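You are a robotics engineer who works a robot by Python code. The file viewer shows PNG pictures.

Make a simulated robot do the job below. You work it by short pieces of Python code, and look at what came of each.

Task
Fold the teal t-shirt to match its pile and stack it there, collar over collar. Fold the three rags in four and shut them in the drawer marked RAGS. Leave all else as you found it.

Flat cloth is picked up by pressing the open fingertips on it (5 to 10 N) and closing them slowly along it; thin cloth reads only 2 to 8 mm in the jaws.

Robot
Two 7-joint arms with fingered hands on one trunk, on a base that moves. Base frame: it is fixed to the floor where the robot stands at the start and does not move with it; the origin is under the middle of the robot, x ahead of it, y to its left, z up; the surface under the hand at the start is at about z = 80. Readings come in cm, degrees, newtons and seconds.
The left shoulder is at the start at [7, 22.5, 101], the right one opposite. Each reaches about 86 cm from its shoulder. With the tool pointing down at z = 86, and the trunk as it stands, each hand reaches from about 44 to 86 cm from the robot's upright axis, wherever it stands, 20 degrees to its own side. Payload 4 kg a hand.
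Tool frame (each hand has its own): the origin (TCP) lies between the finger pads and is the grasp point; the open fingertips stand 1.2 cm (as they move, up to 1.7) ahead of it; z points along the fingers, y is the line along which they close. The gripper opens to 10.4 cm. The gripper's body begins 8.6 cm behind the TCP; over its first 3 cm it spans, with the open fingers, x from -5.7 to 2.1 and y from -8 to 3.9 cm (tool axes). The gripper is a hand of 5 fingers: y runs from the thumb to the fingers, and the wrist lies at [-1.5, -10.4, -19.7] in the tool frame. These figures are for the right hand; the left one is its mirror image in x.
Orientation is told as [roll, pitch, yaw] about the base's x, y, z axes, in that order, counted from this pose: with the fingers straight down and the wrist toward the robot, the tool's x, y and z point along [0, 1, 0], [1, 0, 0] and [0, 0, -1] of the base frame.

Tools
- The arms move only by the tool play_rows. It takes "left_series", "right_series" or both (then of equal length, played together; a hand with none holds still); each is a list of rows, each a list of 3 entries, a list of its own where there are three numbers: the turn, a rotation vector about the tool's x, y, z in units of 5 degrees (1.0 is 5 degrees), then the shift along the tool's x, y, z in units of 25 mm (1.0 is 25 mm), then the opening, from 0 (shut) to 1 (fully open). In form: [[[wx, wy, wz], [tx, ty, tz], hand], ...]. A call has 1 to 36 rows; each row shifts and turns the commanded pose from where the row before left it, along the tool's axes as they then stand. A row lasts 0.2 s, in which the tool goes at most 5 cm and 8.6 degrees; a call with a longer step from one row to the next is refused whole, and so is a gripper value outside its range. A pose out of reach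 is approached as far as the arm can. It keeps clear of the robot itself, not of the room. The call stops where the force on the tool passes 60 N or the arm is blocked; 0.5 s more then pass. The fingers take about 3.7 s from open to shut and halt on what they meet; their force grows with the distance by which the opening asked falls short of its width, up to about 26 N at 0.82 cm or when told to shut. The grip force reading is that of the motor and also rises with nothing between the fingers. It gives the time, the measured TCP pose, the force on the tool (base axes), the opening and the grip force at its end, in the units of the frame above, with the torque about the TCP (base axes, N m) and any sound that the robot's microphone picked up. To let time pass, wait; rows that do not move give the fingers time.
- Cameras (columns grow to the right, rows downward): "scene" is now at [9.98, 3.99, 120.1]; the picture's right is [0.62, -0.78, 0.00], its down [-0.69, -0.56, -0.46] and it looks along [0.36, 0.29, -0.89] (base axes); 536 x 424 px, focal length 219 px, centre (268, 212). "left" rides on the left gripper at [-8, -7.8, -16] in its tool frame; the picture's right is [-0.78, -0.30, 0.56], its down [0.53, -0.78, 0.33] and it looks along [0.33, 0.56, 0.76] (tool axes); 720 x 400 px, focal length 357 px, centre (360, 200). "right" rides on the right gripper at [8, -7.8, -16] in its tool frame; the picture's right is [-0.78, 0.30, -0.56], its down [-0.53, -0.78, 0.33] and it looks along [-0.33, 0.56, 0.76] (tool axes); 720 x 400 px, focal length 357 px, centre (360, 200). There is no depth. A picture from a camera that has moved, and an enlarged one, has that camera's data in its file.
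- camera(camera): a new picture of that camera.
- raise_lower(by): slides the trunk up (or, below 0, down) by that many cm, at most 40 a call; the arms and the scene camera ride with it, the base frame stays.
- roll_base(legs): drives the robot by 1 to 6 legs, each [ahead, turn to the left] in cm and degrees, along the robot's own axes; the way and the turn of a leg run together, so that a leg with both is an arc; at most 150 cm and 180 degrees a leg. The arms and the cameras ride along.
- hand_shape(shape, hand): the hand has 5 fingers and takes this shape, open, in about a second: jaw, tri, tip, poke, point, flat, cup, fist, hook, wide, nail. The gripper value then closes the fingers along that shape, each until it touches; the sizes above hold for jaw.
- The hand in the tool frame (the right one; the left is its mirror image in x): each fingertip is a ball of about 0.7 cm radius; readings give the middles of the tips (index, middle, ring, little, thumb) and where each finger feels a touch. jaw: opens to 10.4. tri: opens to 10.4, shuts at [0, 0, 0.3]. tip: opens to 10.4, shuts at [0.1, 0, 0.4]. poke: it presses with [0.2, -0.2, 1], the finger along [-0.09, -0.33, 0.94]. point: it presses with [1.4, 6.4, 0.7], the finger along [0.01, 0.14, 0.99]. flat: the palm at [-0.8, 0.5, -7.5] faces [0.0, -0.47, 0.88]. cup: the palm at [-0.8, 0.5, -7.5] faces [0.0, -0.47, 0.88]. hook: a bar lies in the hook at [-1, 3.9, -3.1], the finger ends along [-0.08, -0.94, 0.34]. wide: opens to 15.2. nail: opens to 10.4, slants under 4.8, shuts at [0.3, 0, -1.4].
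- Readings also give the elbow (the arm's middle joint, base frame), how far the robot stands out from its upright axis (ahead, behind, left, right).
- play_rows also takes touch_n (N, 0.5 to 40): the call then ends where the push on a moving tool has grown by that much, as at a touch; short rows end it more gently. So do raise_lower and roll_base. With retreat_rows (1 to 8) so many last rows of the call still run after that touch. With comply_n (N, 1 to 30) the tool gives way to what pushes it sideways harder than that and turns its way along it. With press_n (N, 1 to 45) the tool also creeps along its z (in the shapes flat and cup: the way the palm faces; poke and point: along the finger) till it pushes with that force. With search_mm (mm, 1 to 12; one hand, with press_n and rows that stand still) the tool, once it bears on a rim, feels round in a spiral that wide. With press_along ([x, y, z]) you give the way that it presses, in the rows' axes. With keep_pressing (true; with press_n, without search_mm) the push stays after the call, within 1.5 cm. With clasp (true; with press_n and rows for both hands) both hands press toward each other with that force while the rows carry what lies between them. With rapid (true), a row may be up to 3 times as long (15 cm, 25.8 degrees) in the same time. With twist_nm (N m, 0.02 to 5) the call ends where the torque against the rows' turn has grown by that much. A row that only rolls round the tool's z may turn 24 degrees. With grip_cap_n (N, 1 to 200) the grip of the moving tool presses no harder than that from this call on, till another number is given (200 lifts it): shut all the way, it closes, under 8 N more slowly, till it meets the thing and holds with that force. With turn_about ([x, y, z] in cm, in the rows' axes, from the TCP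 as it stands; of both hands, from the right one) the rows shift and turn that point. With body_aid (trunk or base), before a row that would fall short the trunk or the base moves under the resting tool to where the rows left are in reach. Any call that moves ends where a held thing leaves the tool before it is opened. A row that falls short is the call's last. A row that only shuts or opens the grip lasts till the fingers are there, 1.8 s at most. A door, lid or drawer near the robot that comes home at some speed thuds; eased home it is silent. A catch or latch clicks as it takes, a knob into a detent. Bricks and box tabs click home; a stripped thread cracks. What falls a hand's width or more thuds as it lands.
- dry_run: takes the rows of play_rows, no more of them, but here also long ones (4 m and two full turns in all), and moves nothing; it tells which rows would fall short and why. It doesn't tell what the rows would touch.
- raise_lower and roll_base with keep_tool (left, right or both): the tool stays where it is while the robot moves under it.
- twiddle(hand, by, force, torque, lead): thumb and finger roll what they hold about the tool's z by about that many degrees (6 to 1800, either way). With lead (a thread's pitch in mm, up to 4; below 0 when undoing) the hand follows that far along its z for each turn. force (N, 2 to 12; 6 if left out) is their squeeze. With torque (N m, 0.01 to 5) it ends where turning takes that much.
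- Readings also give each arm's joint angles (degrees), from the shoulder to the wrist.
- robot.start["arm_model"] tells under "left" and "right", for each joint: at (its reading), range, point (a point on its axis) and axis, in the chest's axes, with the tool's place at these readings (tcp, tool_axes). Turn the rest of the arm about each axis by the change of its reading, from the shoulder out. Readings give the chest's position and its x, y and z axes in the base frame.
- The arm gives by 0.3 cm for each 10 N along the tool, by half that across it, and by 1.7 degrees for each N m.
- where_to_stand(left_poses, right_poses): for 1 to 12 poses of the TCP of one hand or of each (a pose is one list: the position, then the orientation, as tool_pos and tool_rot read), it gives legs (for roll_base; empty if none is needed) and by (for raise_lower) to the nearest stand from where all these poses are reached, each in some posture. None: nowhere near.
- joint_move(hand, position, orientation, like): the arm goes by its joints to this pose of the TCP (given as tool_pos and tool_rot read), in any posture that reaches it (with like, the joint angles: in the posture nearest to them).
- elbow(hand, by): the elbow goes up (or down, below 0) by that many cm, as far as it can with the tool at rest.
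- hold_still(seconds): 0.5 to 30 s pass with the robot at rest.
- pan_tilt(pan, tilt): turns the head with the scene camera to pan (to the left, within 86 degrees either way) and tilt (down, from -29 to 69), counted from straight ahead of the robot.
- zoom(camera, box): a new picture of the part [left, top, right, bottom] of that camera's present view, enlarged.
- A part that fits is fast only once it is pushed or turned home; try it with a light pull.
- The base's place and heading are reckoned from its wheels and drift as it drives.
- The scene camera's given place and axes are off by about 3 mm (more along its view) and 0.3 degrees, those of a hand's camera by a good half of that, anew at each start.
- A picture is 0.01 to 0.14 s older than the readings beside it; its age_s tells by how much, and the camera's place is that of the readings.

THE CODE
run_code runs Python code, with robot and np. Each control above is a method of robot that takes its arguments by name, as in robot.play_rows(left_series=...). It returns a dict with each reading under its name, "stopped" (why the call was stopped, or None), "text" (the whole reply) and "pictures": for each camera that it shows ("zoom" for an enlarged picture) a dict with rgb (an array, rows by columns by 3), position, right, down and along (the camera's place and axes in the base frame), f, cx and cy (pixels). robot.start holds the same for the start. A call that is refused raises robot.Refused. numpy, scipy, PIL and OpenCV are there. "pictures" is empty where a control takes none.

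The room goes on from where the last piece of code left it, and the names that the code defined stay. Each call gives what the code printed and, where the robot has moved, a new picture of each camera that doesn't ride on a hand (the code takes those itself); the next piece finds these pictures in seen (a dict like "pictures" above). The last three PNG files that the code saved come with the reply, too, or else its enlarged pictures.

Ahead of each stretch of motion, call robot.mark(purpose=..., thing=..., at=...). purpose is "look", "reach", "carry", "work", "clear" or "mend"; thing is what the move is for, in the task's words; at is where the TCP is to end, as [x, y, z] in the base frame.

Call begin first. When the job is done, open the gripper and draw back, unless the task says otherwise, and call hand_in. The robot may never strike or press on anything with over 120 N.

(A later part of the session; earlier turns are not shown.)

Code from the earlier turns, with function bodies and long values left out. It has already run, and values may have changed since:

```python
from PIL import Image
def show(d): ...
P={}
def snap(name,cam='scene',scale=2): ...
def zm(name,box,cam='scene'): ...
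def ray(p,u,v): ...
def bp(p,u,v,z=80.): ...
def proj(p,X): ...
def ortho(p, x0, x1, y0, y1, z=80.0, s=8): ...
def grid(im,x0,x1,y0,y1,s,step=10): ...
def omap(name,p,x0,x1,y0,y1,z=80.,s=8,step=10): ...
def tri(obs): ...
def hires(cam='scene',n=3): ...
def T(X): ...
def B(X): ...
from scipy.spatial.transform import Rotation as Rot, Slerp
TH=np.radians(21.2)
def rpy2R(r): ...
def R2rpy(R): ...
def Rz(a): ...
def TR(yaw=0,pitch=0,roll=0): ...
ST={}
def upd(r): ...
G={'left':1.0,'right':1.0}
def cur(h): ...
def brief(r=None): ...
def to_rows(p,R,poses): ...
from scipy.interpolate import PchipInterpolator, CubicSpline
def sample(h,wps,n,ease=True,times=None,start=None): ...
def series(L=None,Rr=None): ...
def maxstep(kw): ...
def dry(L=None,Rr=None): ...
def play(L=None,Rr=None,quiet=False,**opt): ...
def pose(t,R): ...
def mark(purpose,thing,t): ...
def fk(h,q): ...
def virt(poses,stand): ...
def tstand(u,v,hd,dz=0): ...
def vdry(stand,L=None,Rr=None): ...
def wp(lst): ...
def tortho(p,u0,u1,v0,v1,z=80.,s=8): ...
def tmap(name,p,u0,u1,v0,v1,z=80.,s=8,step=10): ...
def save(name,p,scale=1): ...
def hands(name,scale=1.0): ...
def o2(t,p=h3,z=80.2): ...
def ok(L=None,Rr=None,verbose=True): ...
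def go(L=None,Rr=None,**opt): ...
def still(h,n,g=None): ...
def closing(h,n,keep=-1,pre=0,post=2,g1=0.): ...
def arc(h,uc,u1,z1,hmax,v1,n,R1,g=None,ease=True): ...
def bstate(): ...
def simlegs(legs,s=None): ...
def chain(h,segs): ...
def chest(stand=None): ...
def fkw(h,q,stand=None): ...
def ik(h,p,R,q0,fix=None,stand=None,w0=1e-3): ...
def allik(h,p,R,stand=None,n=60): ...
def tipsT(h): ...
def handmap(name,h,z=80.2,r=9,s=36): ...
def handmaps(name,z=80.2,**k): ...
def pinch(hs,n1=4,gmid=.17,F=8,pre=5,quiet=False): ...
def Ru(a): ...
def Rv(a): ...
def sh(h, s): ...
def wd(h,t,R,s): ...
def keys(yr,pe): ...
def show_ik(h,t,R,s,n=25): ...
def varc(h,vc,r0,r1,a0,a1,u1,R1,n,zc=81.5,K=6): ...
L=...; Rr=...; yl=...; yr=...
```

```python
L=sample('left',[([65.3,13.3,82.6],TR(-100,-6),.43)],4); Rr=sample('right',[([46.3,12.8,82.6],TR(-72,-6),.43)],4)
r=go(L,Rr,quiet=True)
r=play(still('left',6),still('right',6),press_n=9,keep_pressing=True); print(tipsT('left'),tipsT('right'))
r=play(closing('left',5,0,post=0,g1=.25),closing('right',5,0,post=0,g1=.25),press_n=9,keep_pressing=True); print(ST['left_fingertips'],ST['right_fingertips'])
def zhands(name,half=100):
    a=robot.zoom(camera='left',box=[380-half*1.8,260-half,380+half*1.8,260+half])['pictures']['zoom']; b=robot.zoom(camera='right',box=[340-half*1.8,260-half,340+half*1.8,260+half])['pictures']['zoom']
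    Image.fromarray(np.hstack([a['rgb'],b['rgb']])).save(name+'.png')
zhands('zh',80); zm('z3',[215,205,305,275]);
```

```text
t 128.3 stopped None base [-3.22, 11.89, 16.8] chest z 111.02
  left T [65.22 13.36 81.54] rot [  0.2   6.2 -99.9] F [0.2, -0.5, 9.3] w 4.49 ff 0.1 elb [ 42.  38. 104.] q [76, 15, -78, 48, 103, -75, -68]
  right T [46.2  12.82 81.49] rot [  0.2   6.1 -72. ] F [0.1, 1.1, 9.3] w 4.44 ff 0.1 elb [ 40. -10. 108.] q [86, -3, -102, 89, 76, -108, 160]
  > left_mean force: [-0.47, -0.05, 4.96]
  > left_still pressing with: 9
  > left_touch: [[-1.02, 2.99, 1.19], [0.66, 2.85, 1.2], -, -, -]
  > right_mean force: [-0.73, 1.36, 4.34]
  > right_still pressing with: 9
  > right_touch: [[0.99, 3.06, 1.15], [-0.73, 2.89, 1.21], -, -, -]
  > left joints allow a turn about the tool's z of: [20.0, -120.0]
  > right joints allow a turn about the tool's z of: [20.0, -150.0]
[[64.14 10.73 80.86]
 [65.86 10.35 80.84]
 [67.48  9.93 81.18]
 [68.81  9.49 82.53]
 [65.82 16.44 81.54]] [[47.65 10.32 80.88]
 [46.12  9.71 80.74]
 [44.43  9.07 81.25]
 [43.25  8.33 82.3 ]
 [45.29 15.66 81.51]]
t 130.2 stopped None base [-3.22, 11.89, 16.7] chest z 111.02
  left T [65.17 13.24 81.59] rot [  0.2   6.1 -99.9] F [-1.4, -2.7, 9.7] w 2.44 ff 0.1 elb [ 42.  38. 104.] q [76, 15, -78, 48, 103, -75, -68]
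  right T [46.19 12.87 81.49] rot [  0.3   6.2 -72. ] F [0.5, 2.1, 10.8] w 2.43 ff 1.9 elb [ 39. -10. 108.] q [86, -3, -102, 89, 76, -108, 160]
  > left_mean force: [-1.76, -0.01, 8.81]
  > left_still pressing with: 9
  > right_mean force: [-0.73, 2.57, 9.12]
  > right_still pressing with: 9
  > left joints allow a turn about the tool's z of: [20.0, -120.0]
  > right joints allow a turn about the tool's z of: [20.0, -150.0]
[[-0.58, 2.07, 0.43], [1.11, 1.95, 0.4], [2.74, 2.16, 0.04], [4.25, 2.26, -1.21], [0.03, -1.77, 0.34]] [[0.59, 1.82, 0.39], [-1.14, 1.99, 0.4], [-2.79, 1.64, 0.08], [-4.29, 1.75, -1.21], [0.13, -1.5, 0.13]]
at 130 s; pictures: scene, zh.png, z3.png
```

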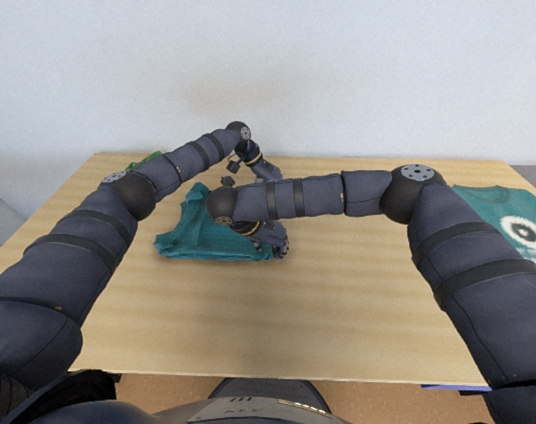

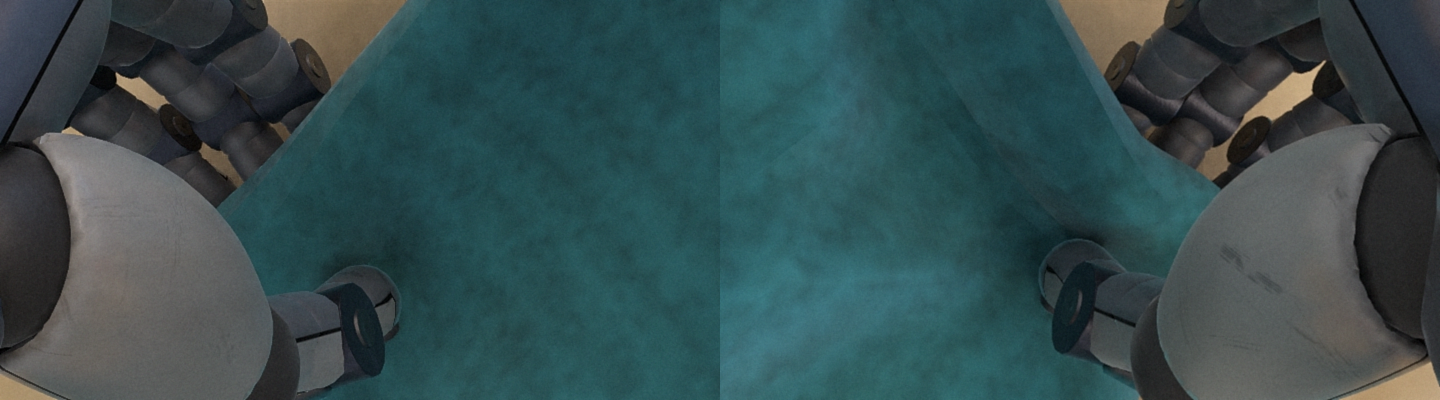

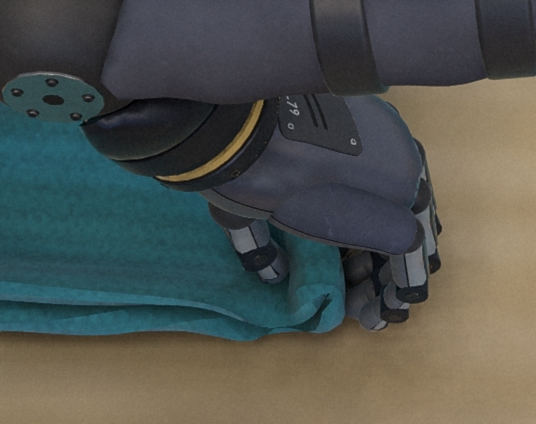

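```python
r=play(closing('left',3,0,post=0,g1=.13),closing('right',3,0,post=0,g1=.13),press_n=9,keep_pressing=True,quiet=True); print(ST['left_fingertips'],ST['right_fingertips'])
r=play(closing('left',3,0,post=2,g1=0),closing('right',3,0,post=2,g1=0),press_n=8); print(ST['left_fingertips'],ST['right_fingertips'])
zhands('zh',80); zm('z3',[215,205,305,275]);
```

```text
[[-0.59, 1.34, 0.38], [1.08, 1.35, 0.32], [2.8, 1.08, 0.08], [4.28, 1.25, -1.16], [-0.1, -0.7, 0.04]] [[0.61, 1.4, 0.44], [-1.15, 1.39, 0.35], [-2.83, 1.08, 0.12], [-4.31, 1.14, -1.19], [0.15, -0.69, 0.1]]
t 133.3 stopped None base [-3.22, 11.89, 16.8] chest z 111.01
  left T [65.2  13.4  81.57] rot [  0.2   6.  -99.8] F [0.1, 1.4, 7.8] w 0.89 ff 25.5 elb [ 42.  38. 104.] q [76, 15, -77, 48, 103, -75, -68]
  right T [46.16 12.94 81.58] rot [  0.2   6.  -71.9] F [-2.8, 2.3, 7.9] w 0.98 ff 26.2 elb [ 39. -10. 108.] q [86, -3, -102, 89, 76, -108, 160]
  > left_mean force: [-0.57, 0.8, 8.39]
  > right_mean force: [-1.37, 2.54, 8.35]
  > left joints allow a turn about the tool's z of: [20.0, -120.0]
  > right joints allow a turn about the tool's z of: [20.0, -150.0]
[[-0.67, 1.18, 0.43], [1.08, 1.24, 0.3], [2.85, 0.8, 0.11], [4.3, 0.89, -1.17], [-0.19, -0.53, 0.14]] [[0.65, 1.28, 0.39], [-1.14, 1.24, 0.31], [-2.79, 0.88, 0.05], [-4.33, 1.03, -1.19], [0.18, -0.53, 0.04]]
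at 133 s; pictures: scene, zh.png, z3.png
```

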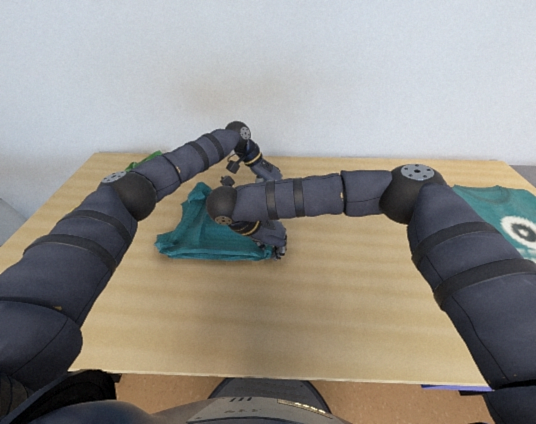

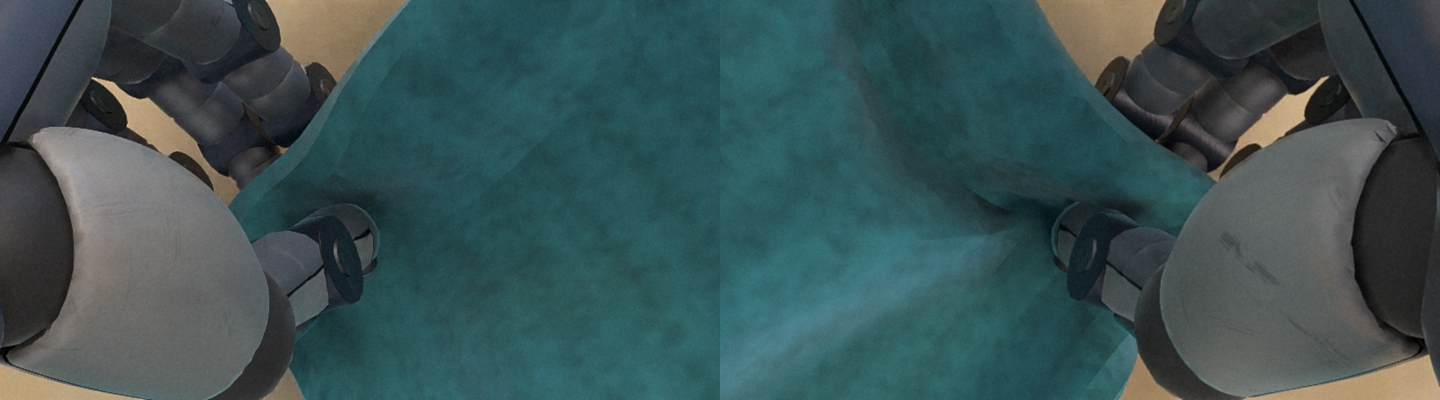

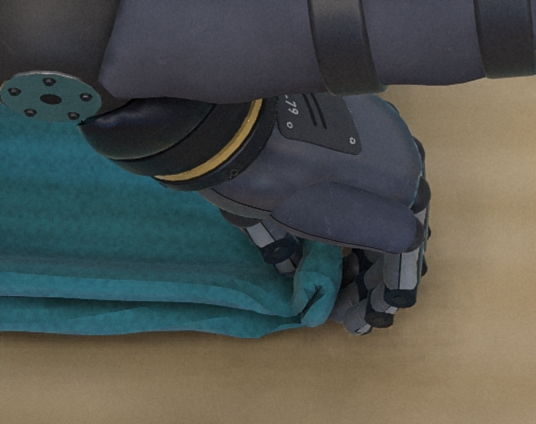

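```python
mark('carry','teal t-shirt',[39,-59.3,86])
r=robot.raise_lower(by=29); brief(r)
r=robot.pan_tilt(pan=0,tilt=55); upd(r)
P['h17']=hires(); save('h17',P['h17'],.7); hands('a17')
```

```text
t 137.3 stopped None base [-3.22, 11.89, 16.8] chest z 140.14
  left T [ 65.27  13.47 109.89] rot [ -0.1   6.  -99.9] F [-0.2, 0.0, -1.8] w 0.09 ff 26.1 elb [ 42.  38. 133.] q [76, 15, -78, 48, 103, -74, -68]
  right T [ 46.29  12.86 110.09] rot [ -0.1   5.9 -72. ] F [-0.7, 1.6, -0.2] w 0.64 ff 26.3 elb [ 39. -10. 137.] q [86, -3, -102, 89, 76, -108, 160]
at 139 s; pictures: scene, h17.png, a17.png
```

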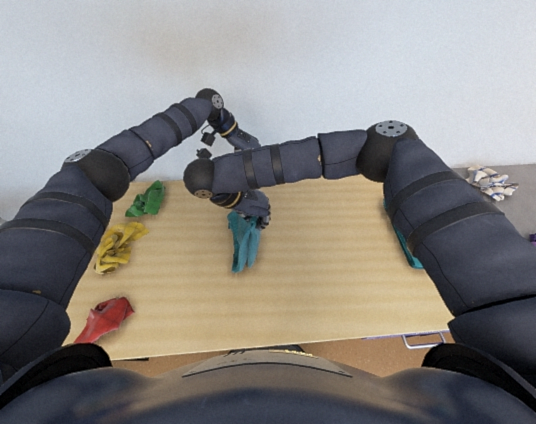

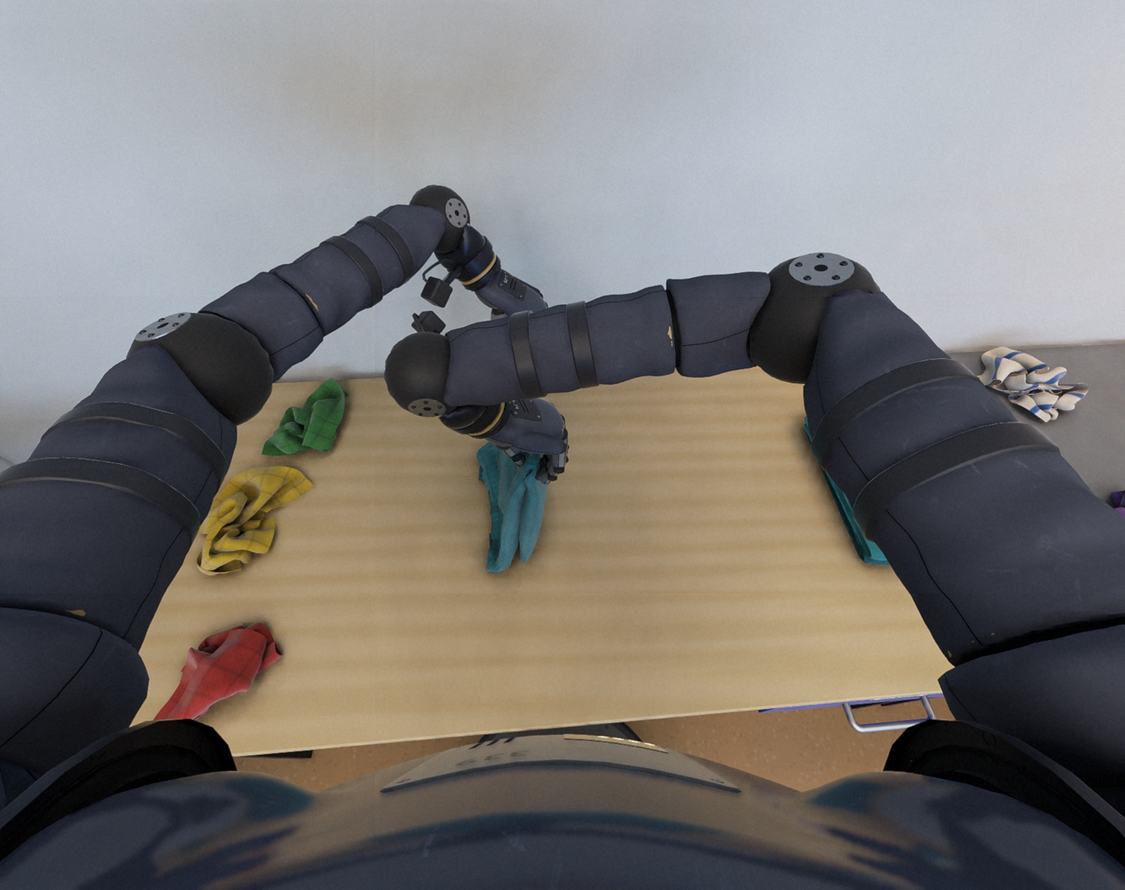

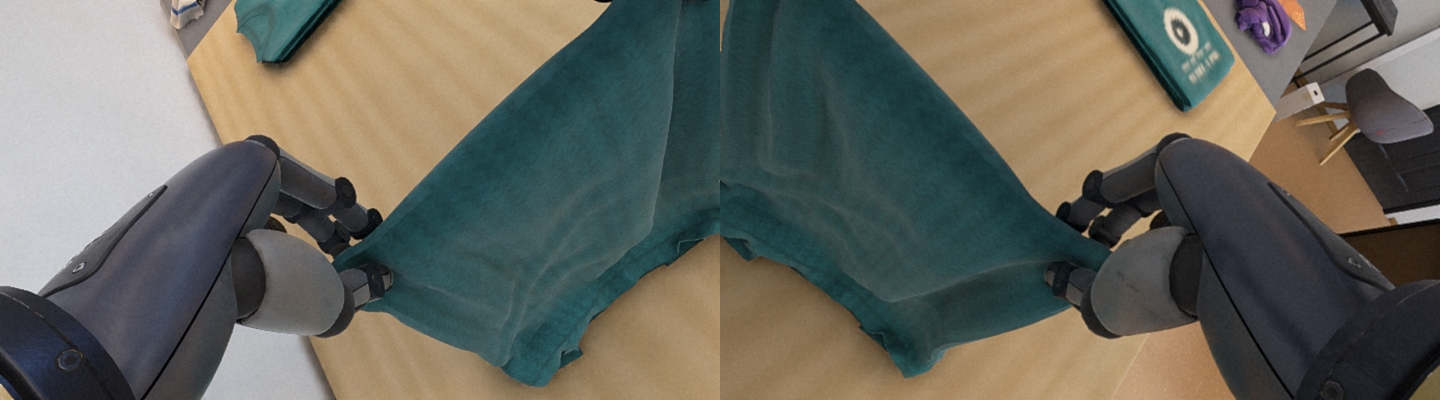

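```python
def pair_now():
    a,Ra=cur('left'); b,Rb=cur('right'); a,b=T(a),T(b); d=a-b
    return (a+b)/2,np.degrees(np.arctan2(d[1],d[0]))-90,np.linalg.norm(d[:2])
def pair_path(wps,n,ease=True,times=None):
    """wps: (centre, psi, dpitch, spread, grip); hands keep their orientation in the pair's frame"""
    c0,psi0,w0=pair_now(); arr=[np.r_[c0,psi0,0,w0,G['left']]]+[np.r_[w[0],w[1],w[2],w[3],w[4]] for w in wps]; arr=np.array(arr,float)
    if times is None:
        d=np.maximum(np.maximum(np.linalg.norm(np.diff(arr[:,:3],axis=0),axis=1)/5,np.hypot(np.diff(arr[:,3]),np.diff(arr[:,4]))/8.6),1e-3); s=np.r_[0,np.cumsum(d)]
    else: s=np.r_[0,times]
    s=s/s[-1]; x=np.arange(1,n+1)/n
    if ease:
        a=.2; x=np.where(x<a,x*x/(2*a),np.where(x>1-a,1-a-(1-x)**2/(2*a),x-a/2))/(1-a)
    A=PchipInterpolator(s,arr)(np.clip(x,0,1)); out={}
    for h,sg in(('left',1),('right',-1)):
        p,R=cur(h); F0=Rz(np.degrees(TH)+psi0); Rl=F0.T@R; dz=T(p)[2]-c0[2]; o=[]
        for i,a in enumerate(A):
            F=Rz(np.degrees(TH)+a[3])
            o.append((B(a[:3])+F@np.array([0,sg*a[5]/2,0])+[0,0,dz*(1-x[i])],F@Rot.from_euler('y',-a[4],degrees=True).as_matrix()@Rl,a[6]))
        out[h]=o
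    return out['left'],out['right']
print(pair_now())
for dp in (36,25):
    L,Rr=pair_path([([55.5,12.5,116.5],-80,2,19.2,0),([54,10.5,120.5],-45,dp/2,19.4,0),([52,8.3,121],-4.4,dp,19.4,0)],26)
    if ok(L,Rr): break
else: raise RuntimeError
r=play(L,Rr); P['h18']=hires(); save('h18',P['h18'],.7); hands('a18')
```

```text
(array([ 55.8 ,  13.16, 110.03]), np.float64(-88.12394597872192), np.float64(19.032910970211564))
t 147.2 stopped None base [-3.22, 11.89, 16.8] chest z 140.12
  left T [ 52.72  18.01 121.03] rot [  7.7 -29.1 -17.9] F [0.7, 1.4, -1.1] w 0.09 ff 25.2 elb [ 34.  53. 128.] q [60, 44, -75, 136, 6, -86, 69]
  right T [ 51.18  -1.38 121.  ] rot [-10.7 -28.4  13.6] F [-0.2, 2.1, -0.6] w 0.48 ff 25.9 elb [ 32. -30. 149.] q [111, 34, -128, 136, 14, -77, 107]
  > left joints allow a turn about the tool's z of: [280.0, -70.0]
  > right joints allow a turn about the tool's z of: [80.0, -60.0]
at 148 s; pictures: scene, h18.png, a18.png
```

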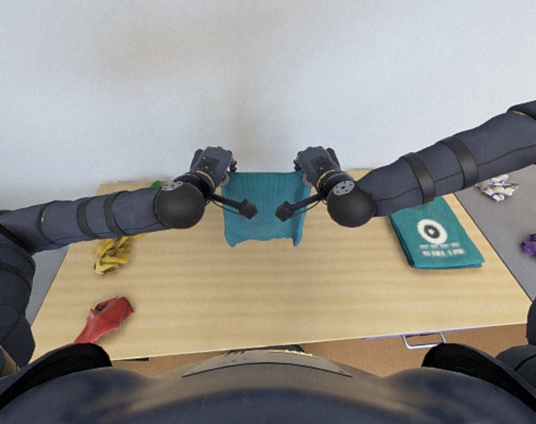

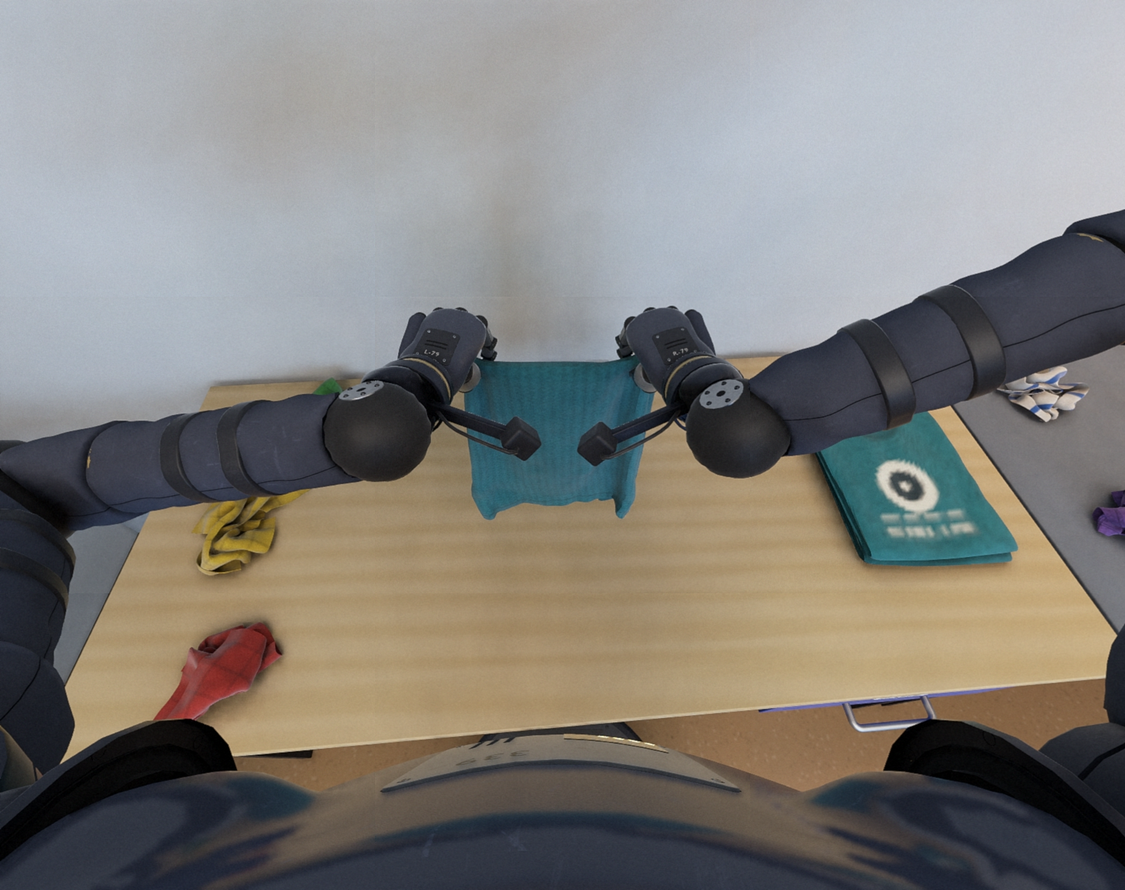

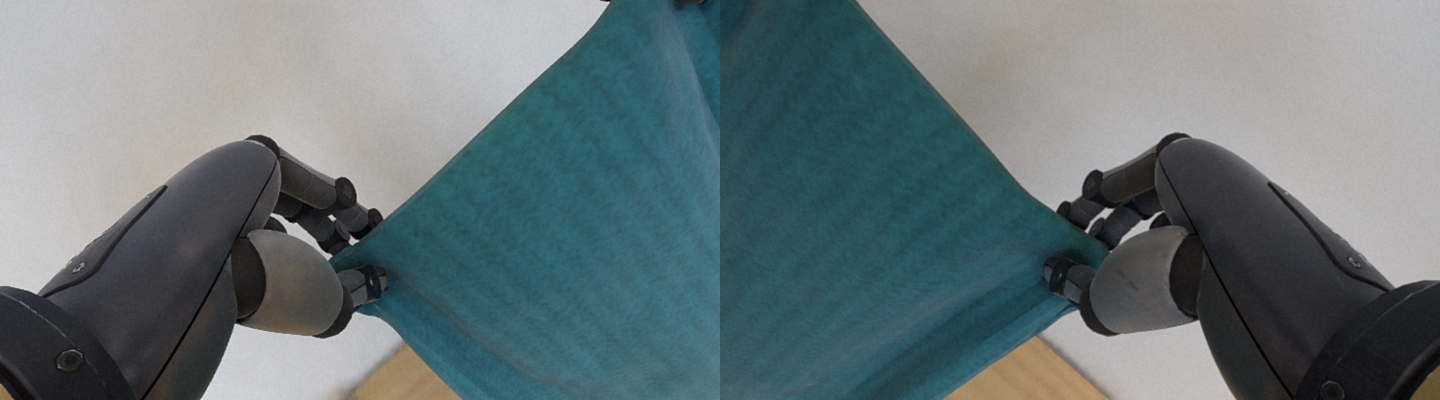

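```python
def legs_to(u,v,hd,back=False):
    s=bstate(); d=np.array([u,v])-s[:2]; a=np.degrees(np.arctan2(d[1],d[0])); D=np.linalg.norm(d)
    if back: a+=180; D=-D
    w=lambda x:(x+180)%360-180
    return [[0,round(w(a-s[2]),1)],[round(D,1),0],[0,round(w(hd-a),1)]]
legs=legs_to(-8,-58,0); print(legs)
r=robot.roll_base(legs=legs); brief(r); print(bstate())
P['h19']=hires(); save('h19',P['h19'],.7); tmap('m',P['h19'],10,95,-100,-15,83,12,5); hands('a19')
```

```text
[[0, np.float64(-93.1)], [np.float64(70.9), 0], [0, np.float64(97.5)]]
t 162.3 stopped None base [10.21, -56.19, 20.5] chest z 140.12
  left T [ 40.35 -46.55 121.04] rot [  7.7 -29.2 -14.2] F [-0.5, -0.1, -0.5] w 0.08 ff 26.7 elb [ 19. -13. 128.] q [60, 44, -75, 136, 5, -86, 69]
  right T [ 40.12 -65.97 120.98] rot [-10.7 -28.5  17.7] F [-1.6, 2.1, 0.2] w 0.41 ff 26.8 elb [ 23. -96. 149.] q [111, 34, -128, 136, 14, -77, 107]
[-10.8  -56.08  -0.7 ]
at 164 s; pictures: scene, h19.png, m.png, a19.png
```

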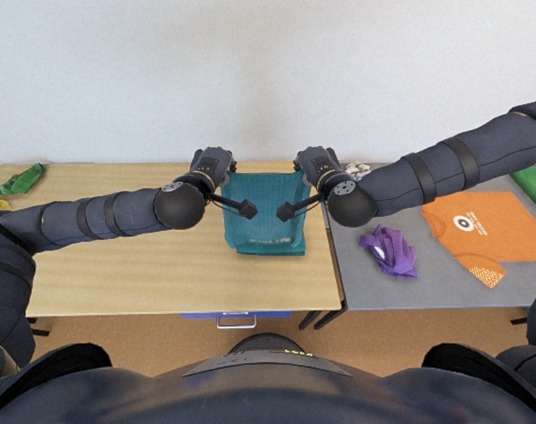

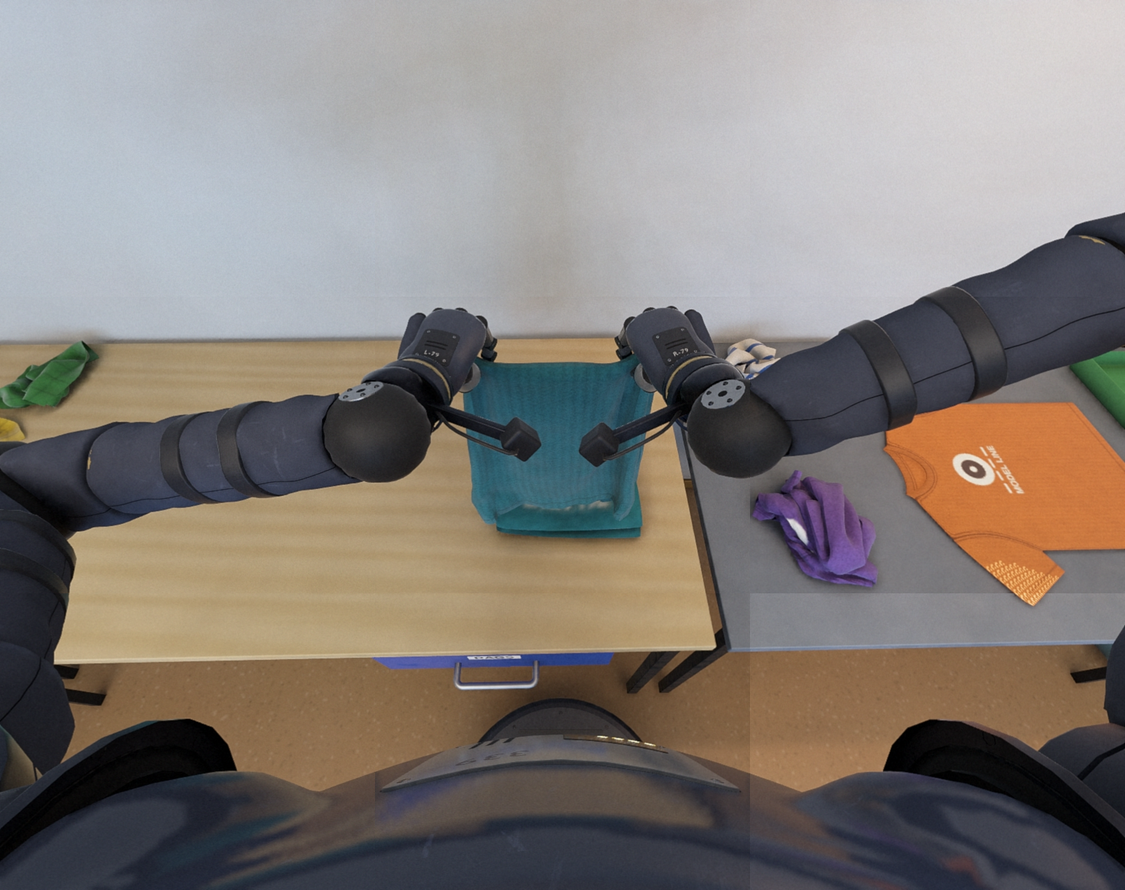

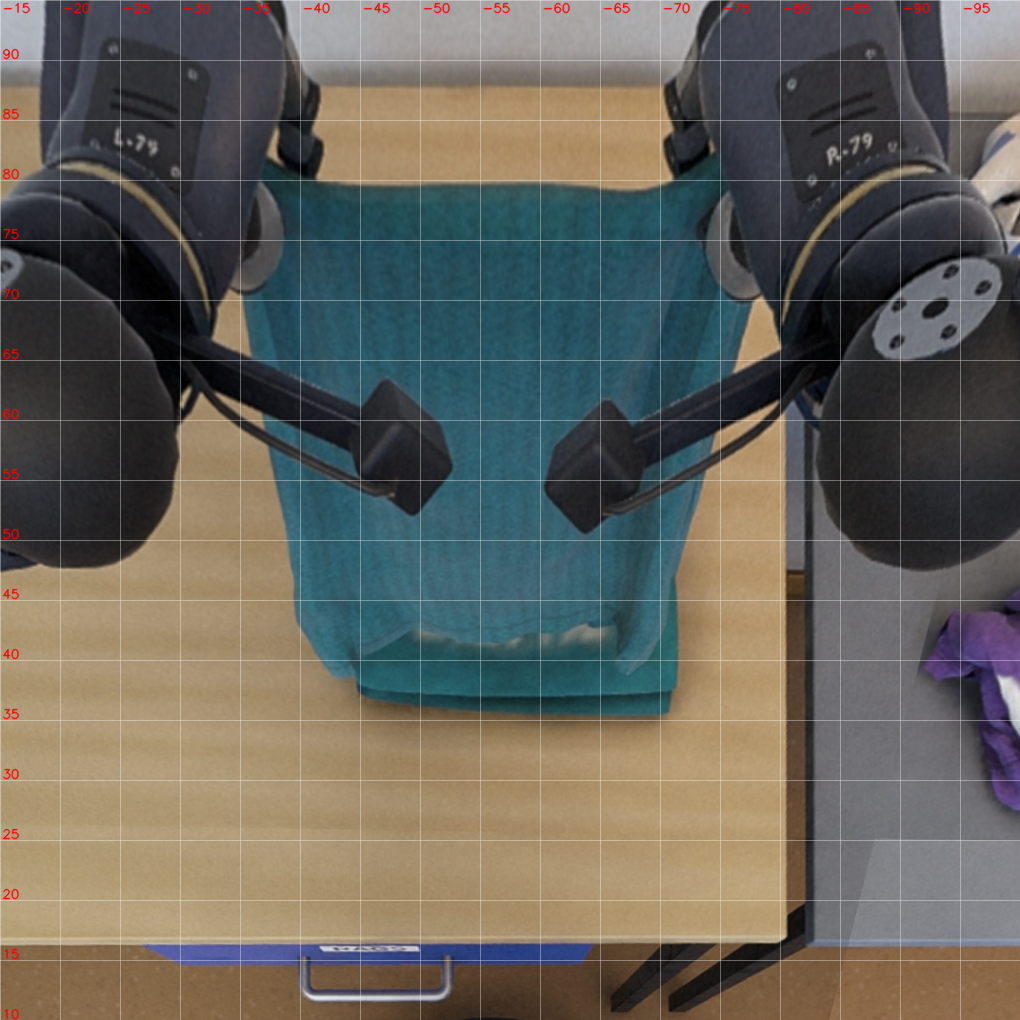

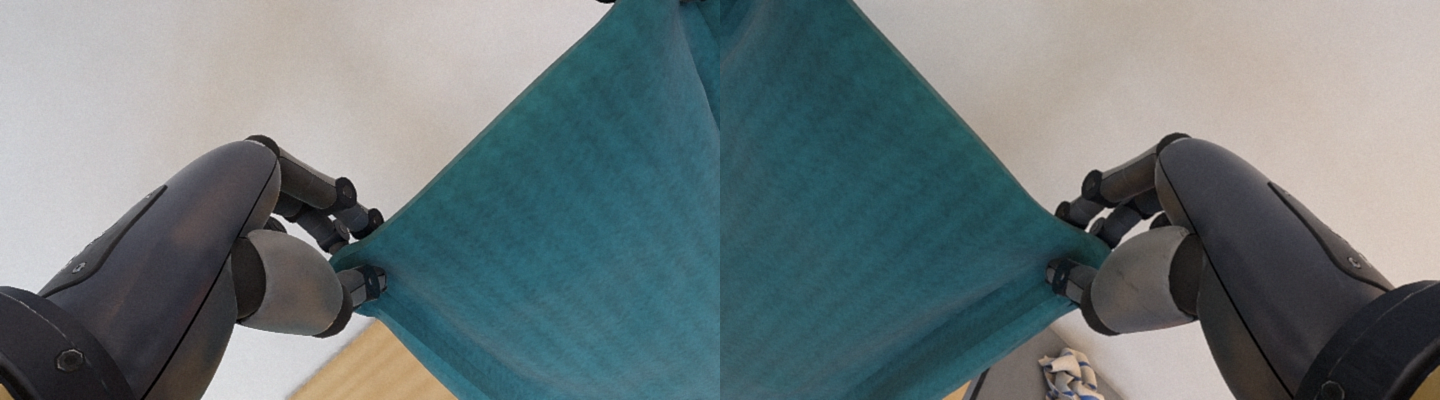

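```python
P['z19']=zm('z0',[205,195,325,275])
c19=pair_now(); print(c19)
L,Rr=pair_path([([76.5,-58.1,120],0.3,13,19.6,0)],18)
r=go(L,Rr)
r=robot.hold_still(seconds=.8); upd(r)
P['z20']=zm('z1',[215,125,325,265]); hands('a20')
```

```text
(array([ 40.23, -56.26, 121.01]), np.float64(-0.6750281136531697), np.float64(19.422981233579975))
t 168.6 stopped None base [10.21, -56.19, 20.4] chest z 140.15
  left T [ 76.41 -48.33 119.94] rot [ 11.8 -41.5 -15.6] F [0.6, 0.2, -0.6] w 0.08 ff 25.4 elb [ 28. -31. 130.] q [72, 10, -71, 42, -6, -26, 67]
  right T [ 76.57 -68.01 120.03] rot [-15.9 -40.7  21.7] F [-1.6, 2.4, -1.0] w 0.31 ff 26.3 elb [ 29. -83. 138.] q [87, 10, -117, 41, -5, -19, 107]
  > left joints allow a turn about the tool's z of: [20.0, -50.0]
  > right joints allow a turn about the tool's z of: [60.0, -40.0]
at 169 s; pictures: scene, z0.png, z1.png, a20.png
```

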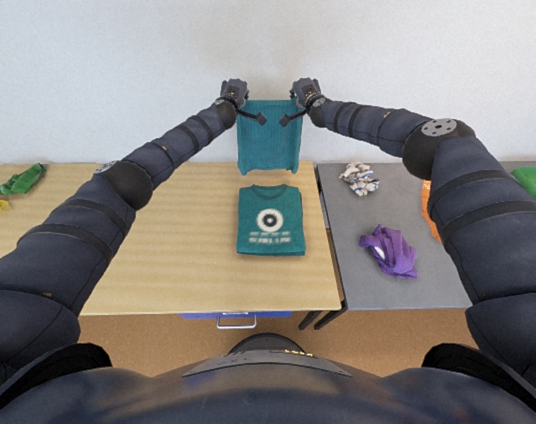

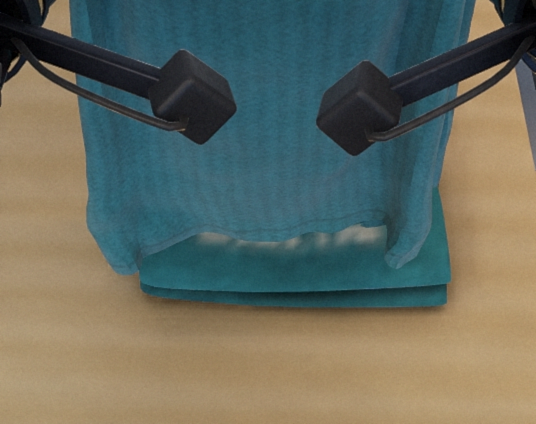

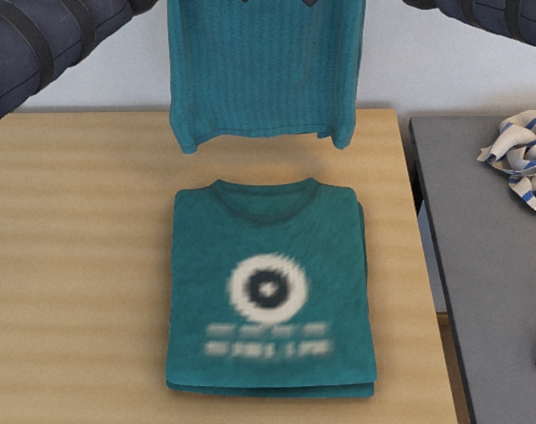

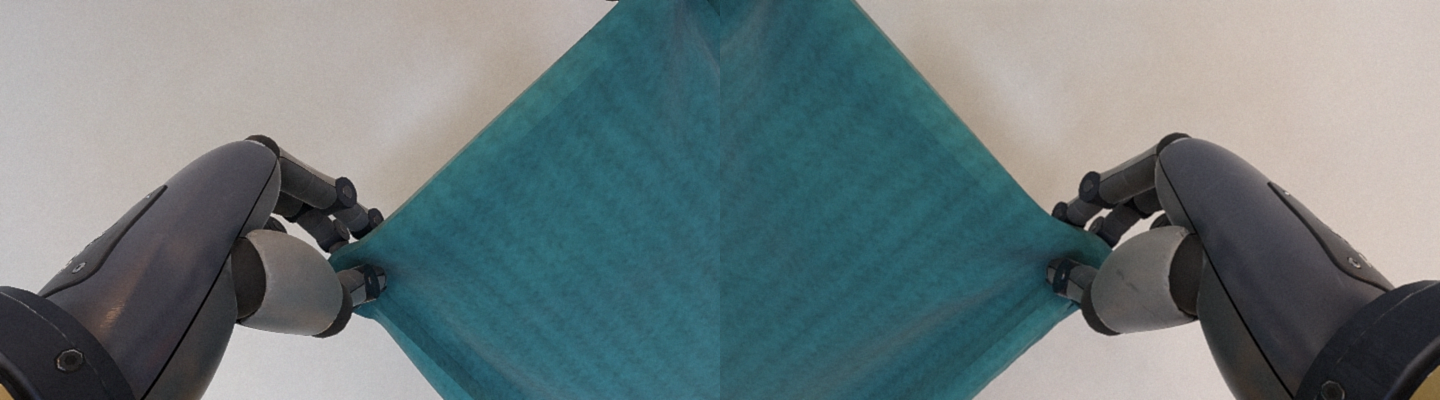

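```python
c20=pair_now(); dd=B(c20[0]-c19[0]); z19=dict(P['z19']); z19['position']=np.array(z19['position'])+dd
for nm,a,b in[('L corner',(125,274),(189,153)),('R corner',(395,268),(341,149)),('mid',(268,242),(268,137))]:
    X,e=tri([(z19,*a),(P['z20'],*b)]); print(nm,T(X),e)
z=P['z20']
# pile, with an earlier view for height
for zz in(82,83): print(zz,[T(bp(z,u,v,zz))[:2] for u,v in[(167,382),(375,382),(177,191),(354,189),(219,179),(313,177),(267,288)]])
tmap('m',z,30,80,-80,-38,83,16,5);
```

```text
L corner [ 71.36 -46.62  89.68] [array([0.9, 0.1]), array([-0.5, -0.1])]
R corner [ 71.18 -68.24  90.26] [array([10.1,  0.3]), array([-5.3,  0.1])]
mid [ 73.31 -58.02  90.82] [array([4.4, 0.3]), array([-2.3, -0.2])]
82 [array([ 38.37, -44.68]), array([ 37.89, -71.3 ]), array([ 70.74, -44.16]), array([ 70.66, -71.82]), array([ 73.13, -50.67]), array([ 73.29, -65.56]), array([ 52.47, -57.8 ])]
83 [array([ 37.9 , -44.83]), array([ 37.43, -71.11]), array([ 69.85, -44.31]), array([ 69.77, -71.62]), array([ 72.22, -50.74]), array([ 72.38, -65.44]), array([ 51.82, -57.78])]
at 169 s; pictures: m.png
```

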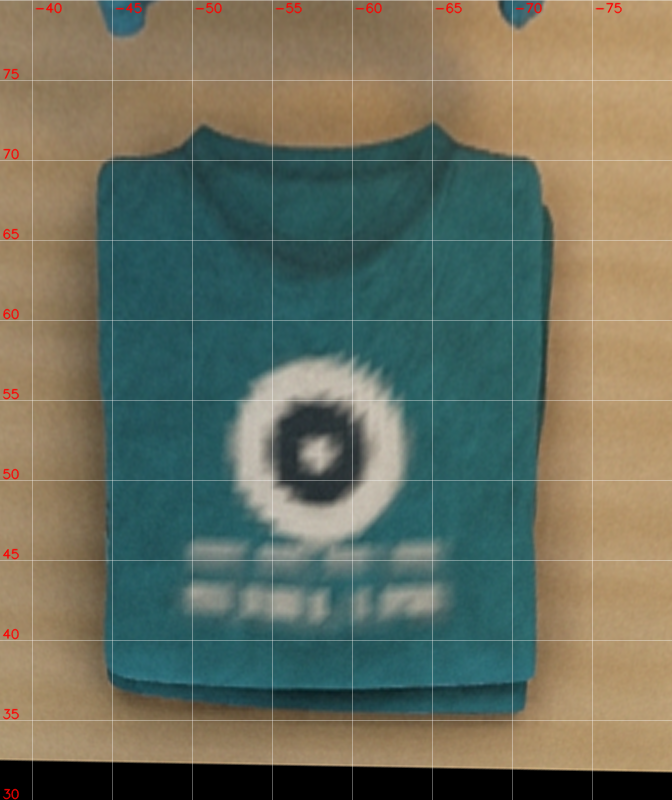

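```python
L,Rr=pair_path([([76,-58,115.5],0.2,0,19.6,0),([70,-58,112],0.2,0,19.6,0),([58,-58,103],0.1,0,19.6,0),([47.5,-58,93.5],0,2,19.6,0),([42.5,-58,88.5],0,3,19.6,0)],24)
r=go(L,Rr)
P['z21']=zm('z1',[210,165,330,275]); tmap('m',P['z21'],30,80,-80,-38,84.5,16,5); hands('a21')
```

```text
t 174.7 stopped None base [10.21, -56.19, 20.4] chest z 140.14
  left T [ 42.69 -48.28  88.42] rot [ 13.2 -44.7 -16.9] F [0.8, 0.7, -0.8] w 0.08 ff 25.8 elb [  9. -22. 112.] q [21, 24, -78, 77, -70, -58, 110]
  right T [ 42.49 -67.75  88.51] rot [-17.3 -43.4  22.2] F [-0.2, 2.4, -0.6] w 0.31 ff 25.8 elb [ 19. -91. 119.] q [50, 24, -124, 79, -47, -76, 125]
  > left joints allow a turn about the tool's z of: [120.0, -110.0]
  > right joints allow a turn about the tool's z of: [140.0, -100.0]
at 175 s; pictures: scene, z1.png, m.png, a21.png
```

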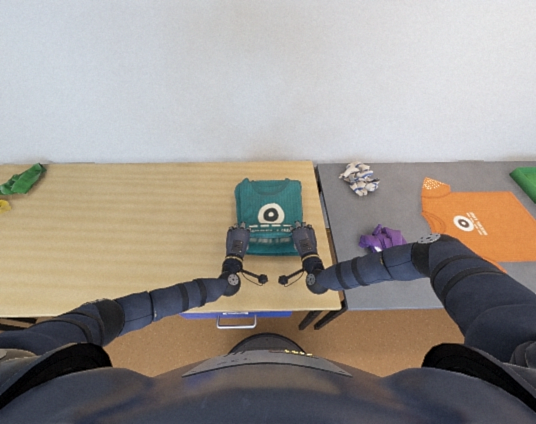

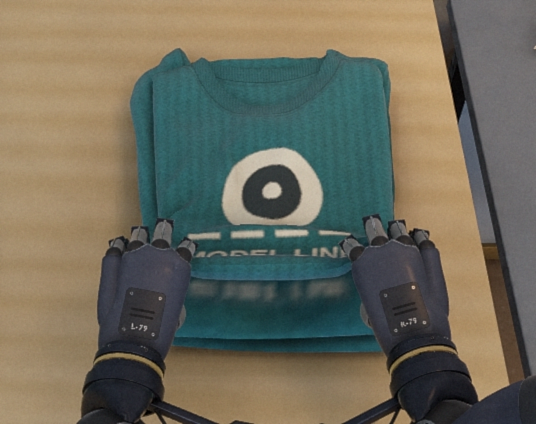

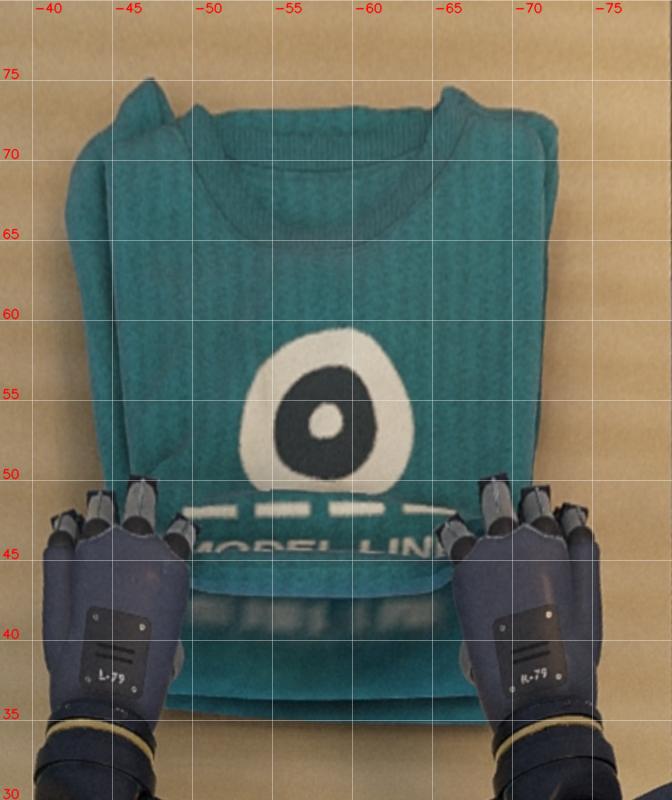

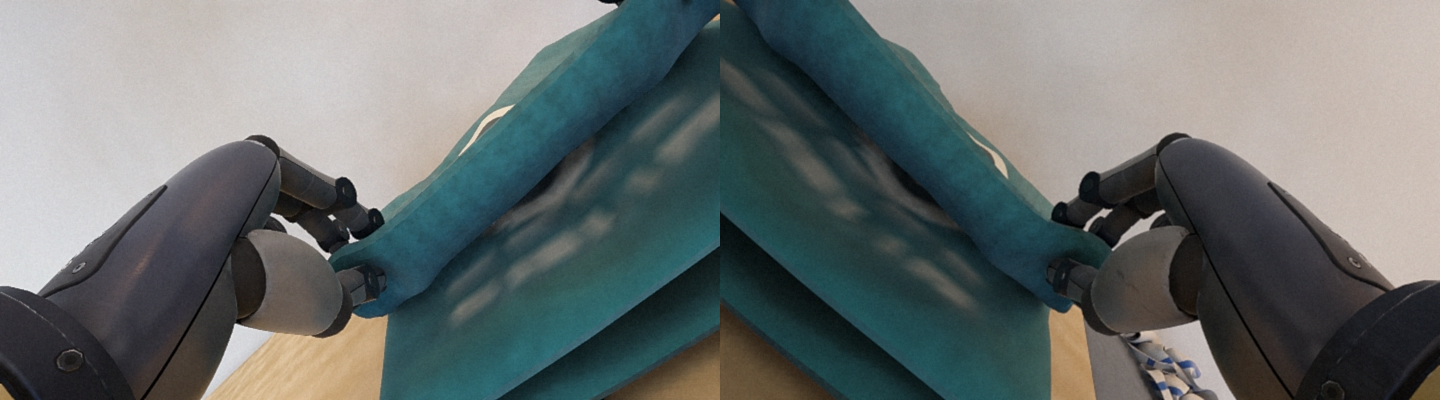

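```python
L,Rr=pair_path([([39.8,-58.1,87],0,2,19.8,0),([38.2,-58.1,85.9],0,3,20,0)],7)
r=go(L,Rr)
P['z21']=zm('z1',[210,165,330,275]); tmap('m',P['z21'],30,80,-80,-38,84.5,16,5); hands('a21')
```

```text
t 179.1 stopped None base [10.21, -56.19, 20.4] chest z 140.18
  left T [ 38.16 -48.17  86.02] rot [ 13.8 -47.6 -16.8] F [3.6, 1.8, 0.5] w 0.08 ff 26.0 elb [  6. -23. 110.] q [17, 23, -80, 73, -78, -64, 117]
  right T [ 38.35 -68.15  85.98] rot [-19.  -46.6  24.1] F [0.1, 4.3, 2.5] w 0.3 ff 26.0 elb [ 16. -91. 116.] q [42, 24, -122, 75, -55, -80, 127]
  > left joints allow a turn about the tool's z of: [130.0, -110.0]
  > right joints allow a turn about the tool's z of: [130.0, -110.0]
at 180 s; pictures: scene, z1.png, m.png, a21.png
```

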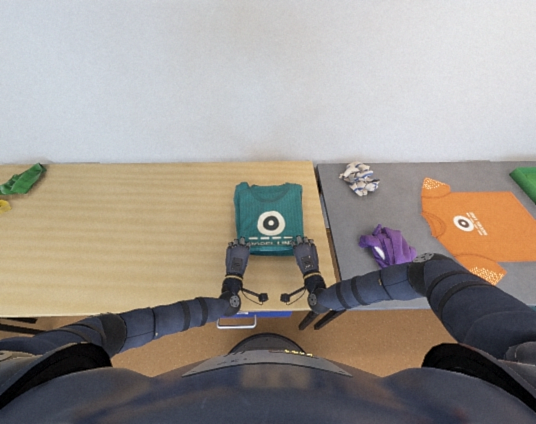

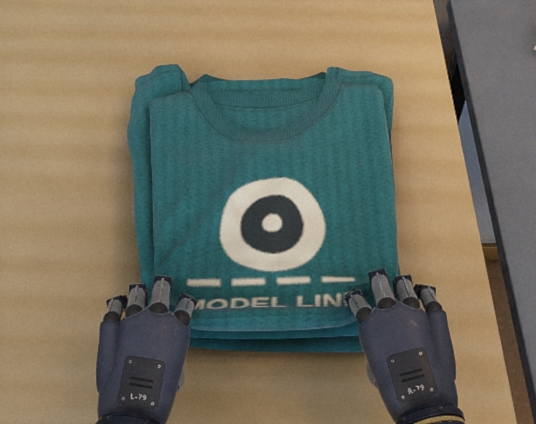

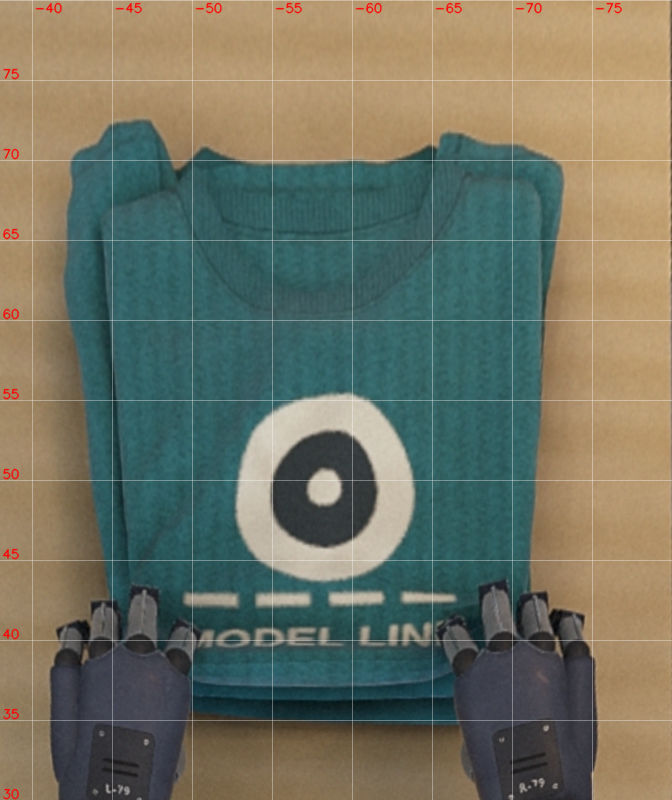

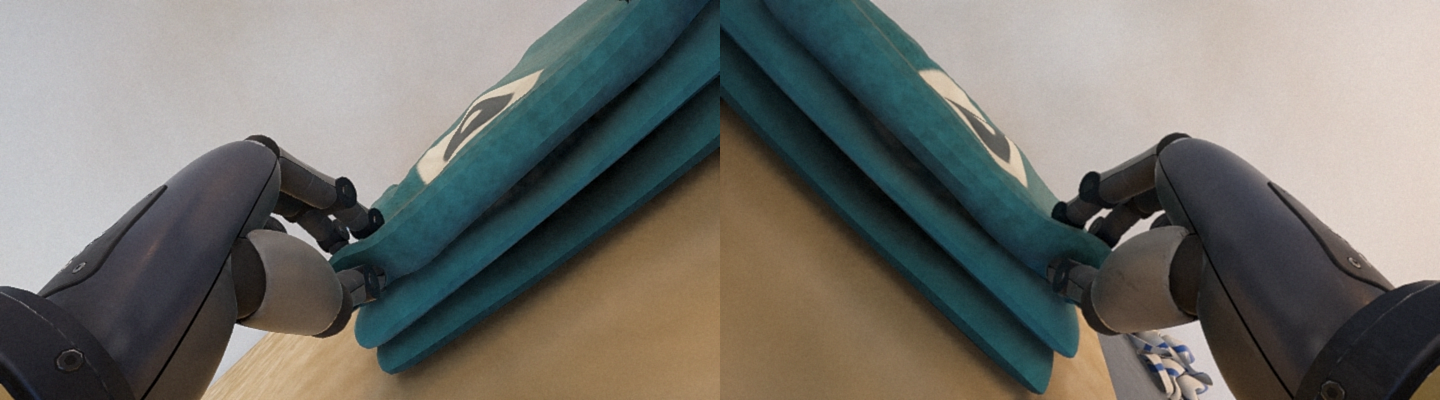

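```python
mark('clear','teal t-shirt',[29,-48,95])
L,Rr=pair_path([([38.9,-58.1,86.1],0,0,20,.15),([38.6,-58.1,86.7],0,0,20,.33),([34,-58.1,87.8],0,0,20.5,.42),([31,-58.1,94],0,-10,24,.45)],17,ease=False,times=[3,7,12,17])
r=go(L,Rr)
P['z22']=zm('z1',[210,165,330,275]); tmap('m',P['z22'],30,80,-80,-38,84.5,16,5); hands('a22')
```

```text
t 184.3 stopped None base [10.21, -56.19, 20.4] chest z 140.15
  left T [ 31.   -46.11  93.92] rot [ 10.3 -37.9 -14.9] F [0.8, -0.3, -1.6] w 4.61 ff 0.1 elb [  3. -15. 114.] q [11, 38, -78, 108, -62, -66, 94]
  right T [ 30.91 -70.04  93.9 ] rot [-14.5 -37.2  20.5] F [-0.7, 2.1, -0.5] w 4.62 ff 0.0 elb [ 15. -98. 122.] q [48, 39, -124, 110, -49, -85, 111]
  > left joints allow a turn about the tool's z of: [300.0, -130.0]
  > right joints allow a turn about the tool's z of: [160.0, -290.0]
at 184 s; pictures: scene, z1.png, m.png, a22.png
```

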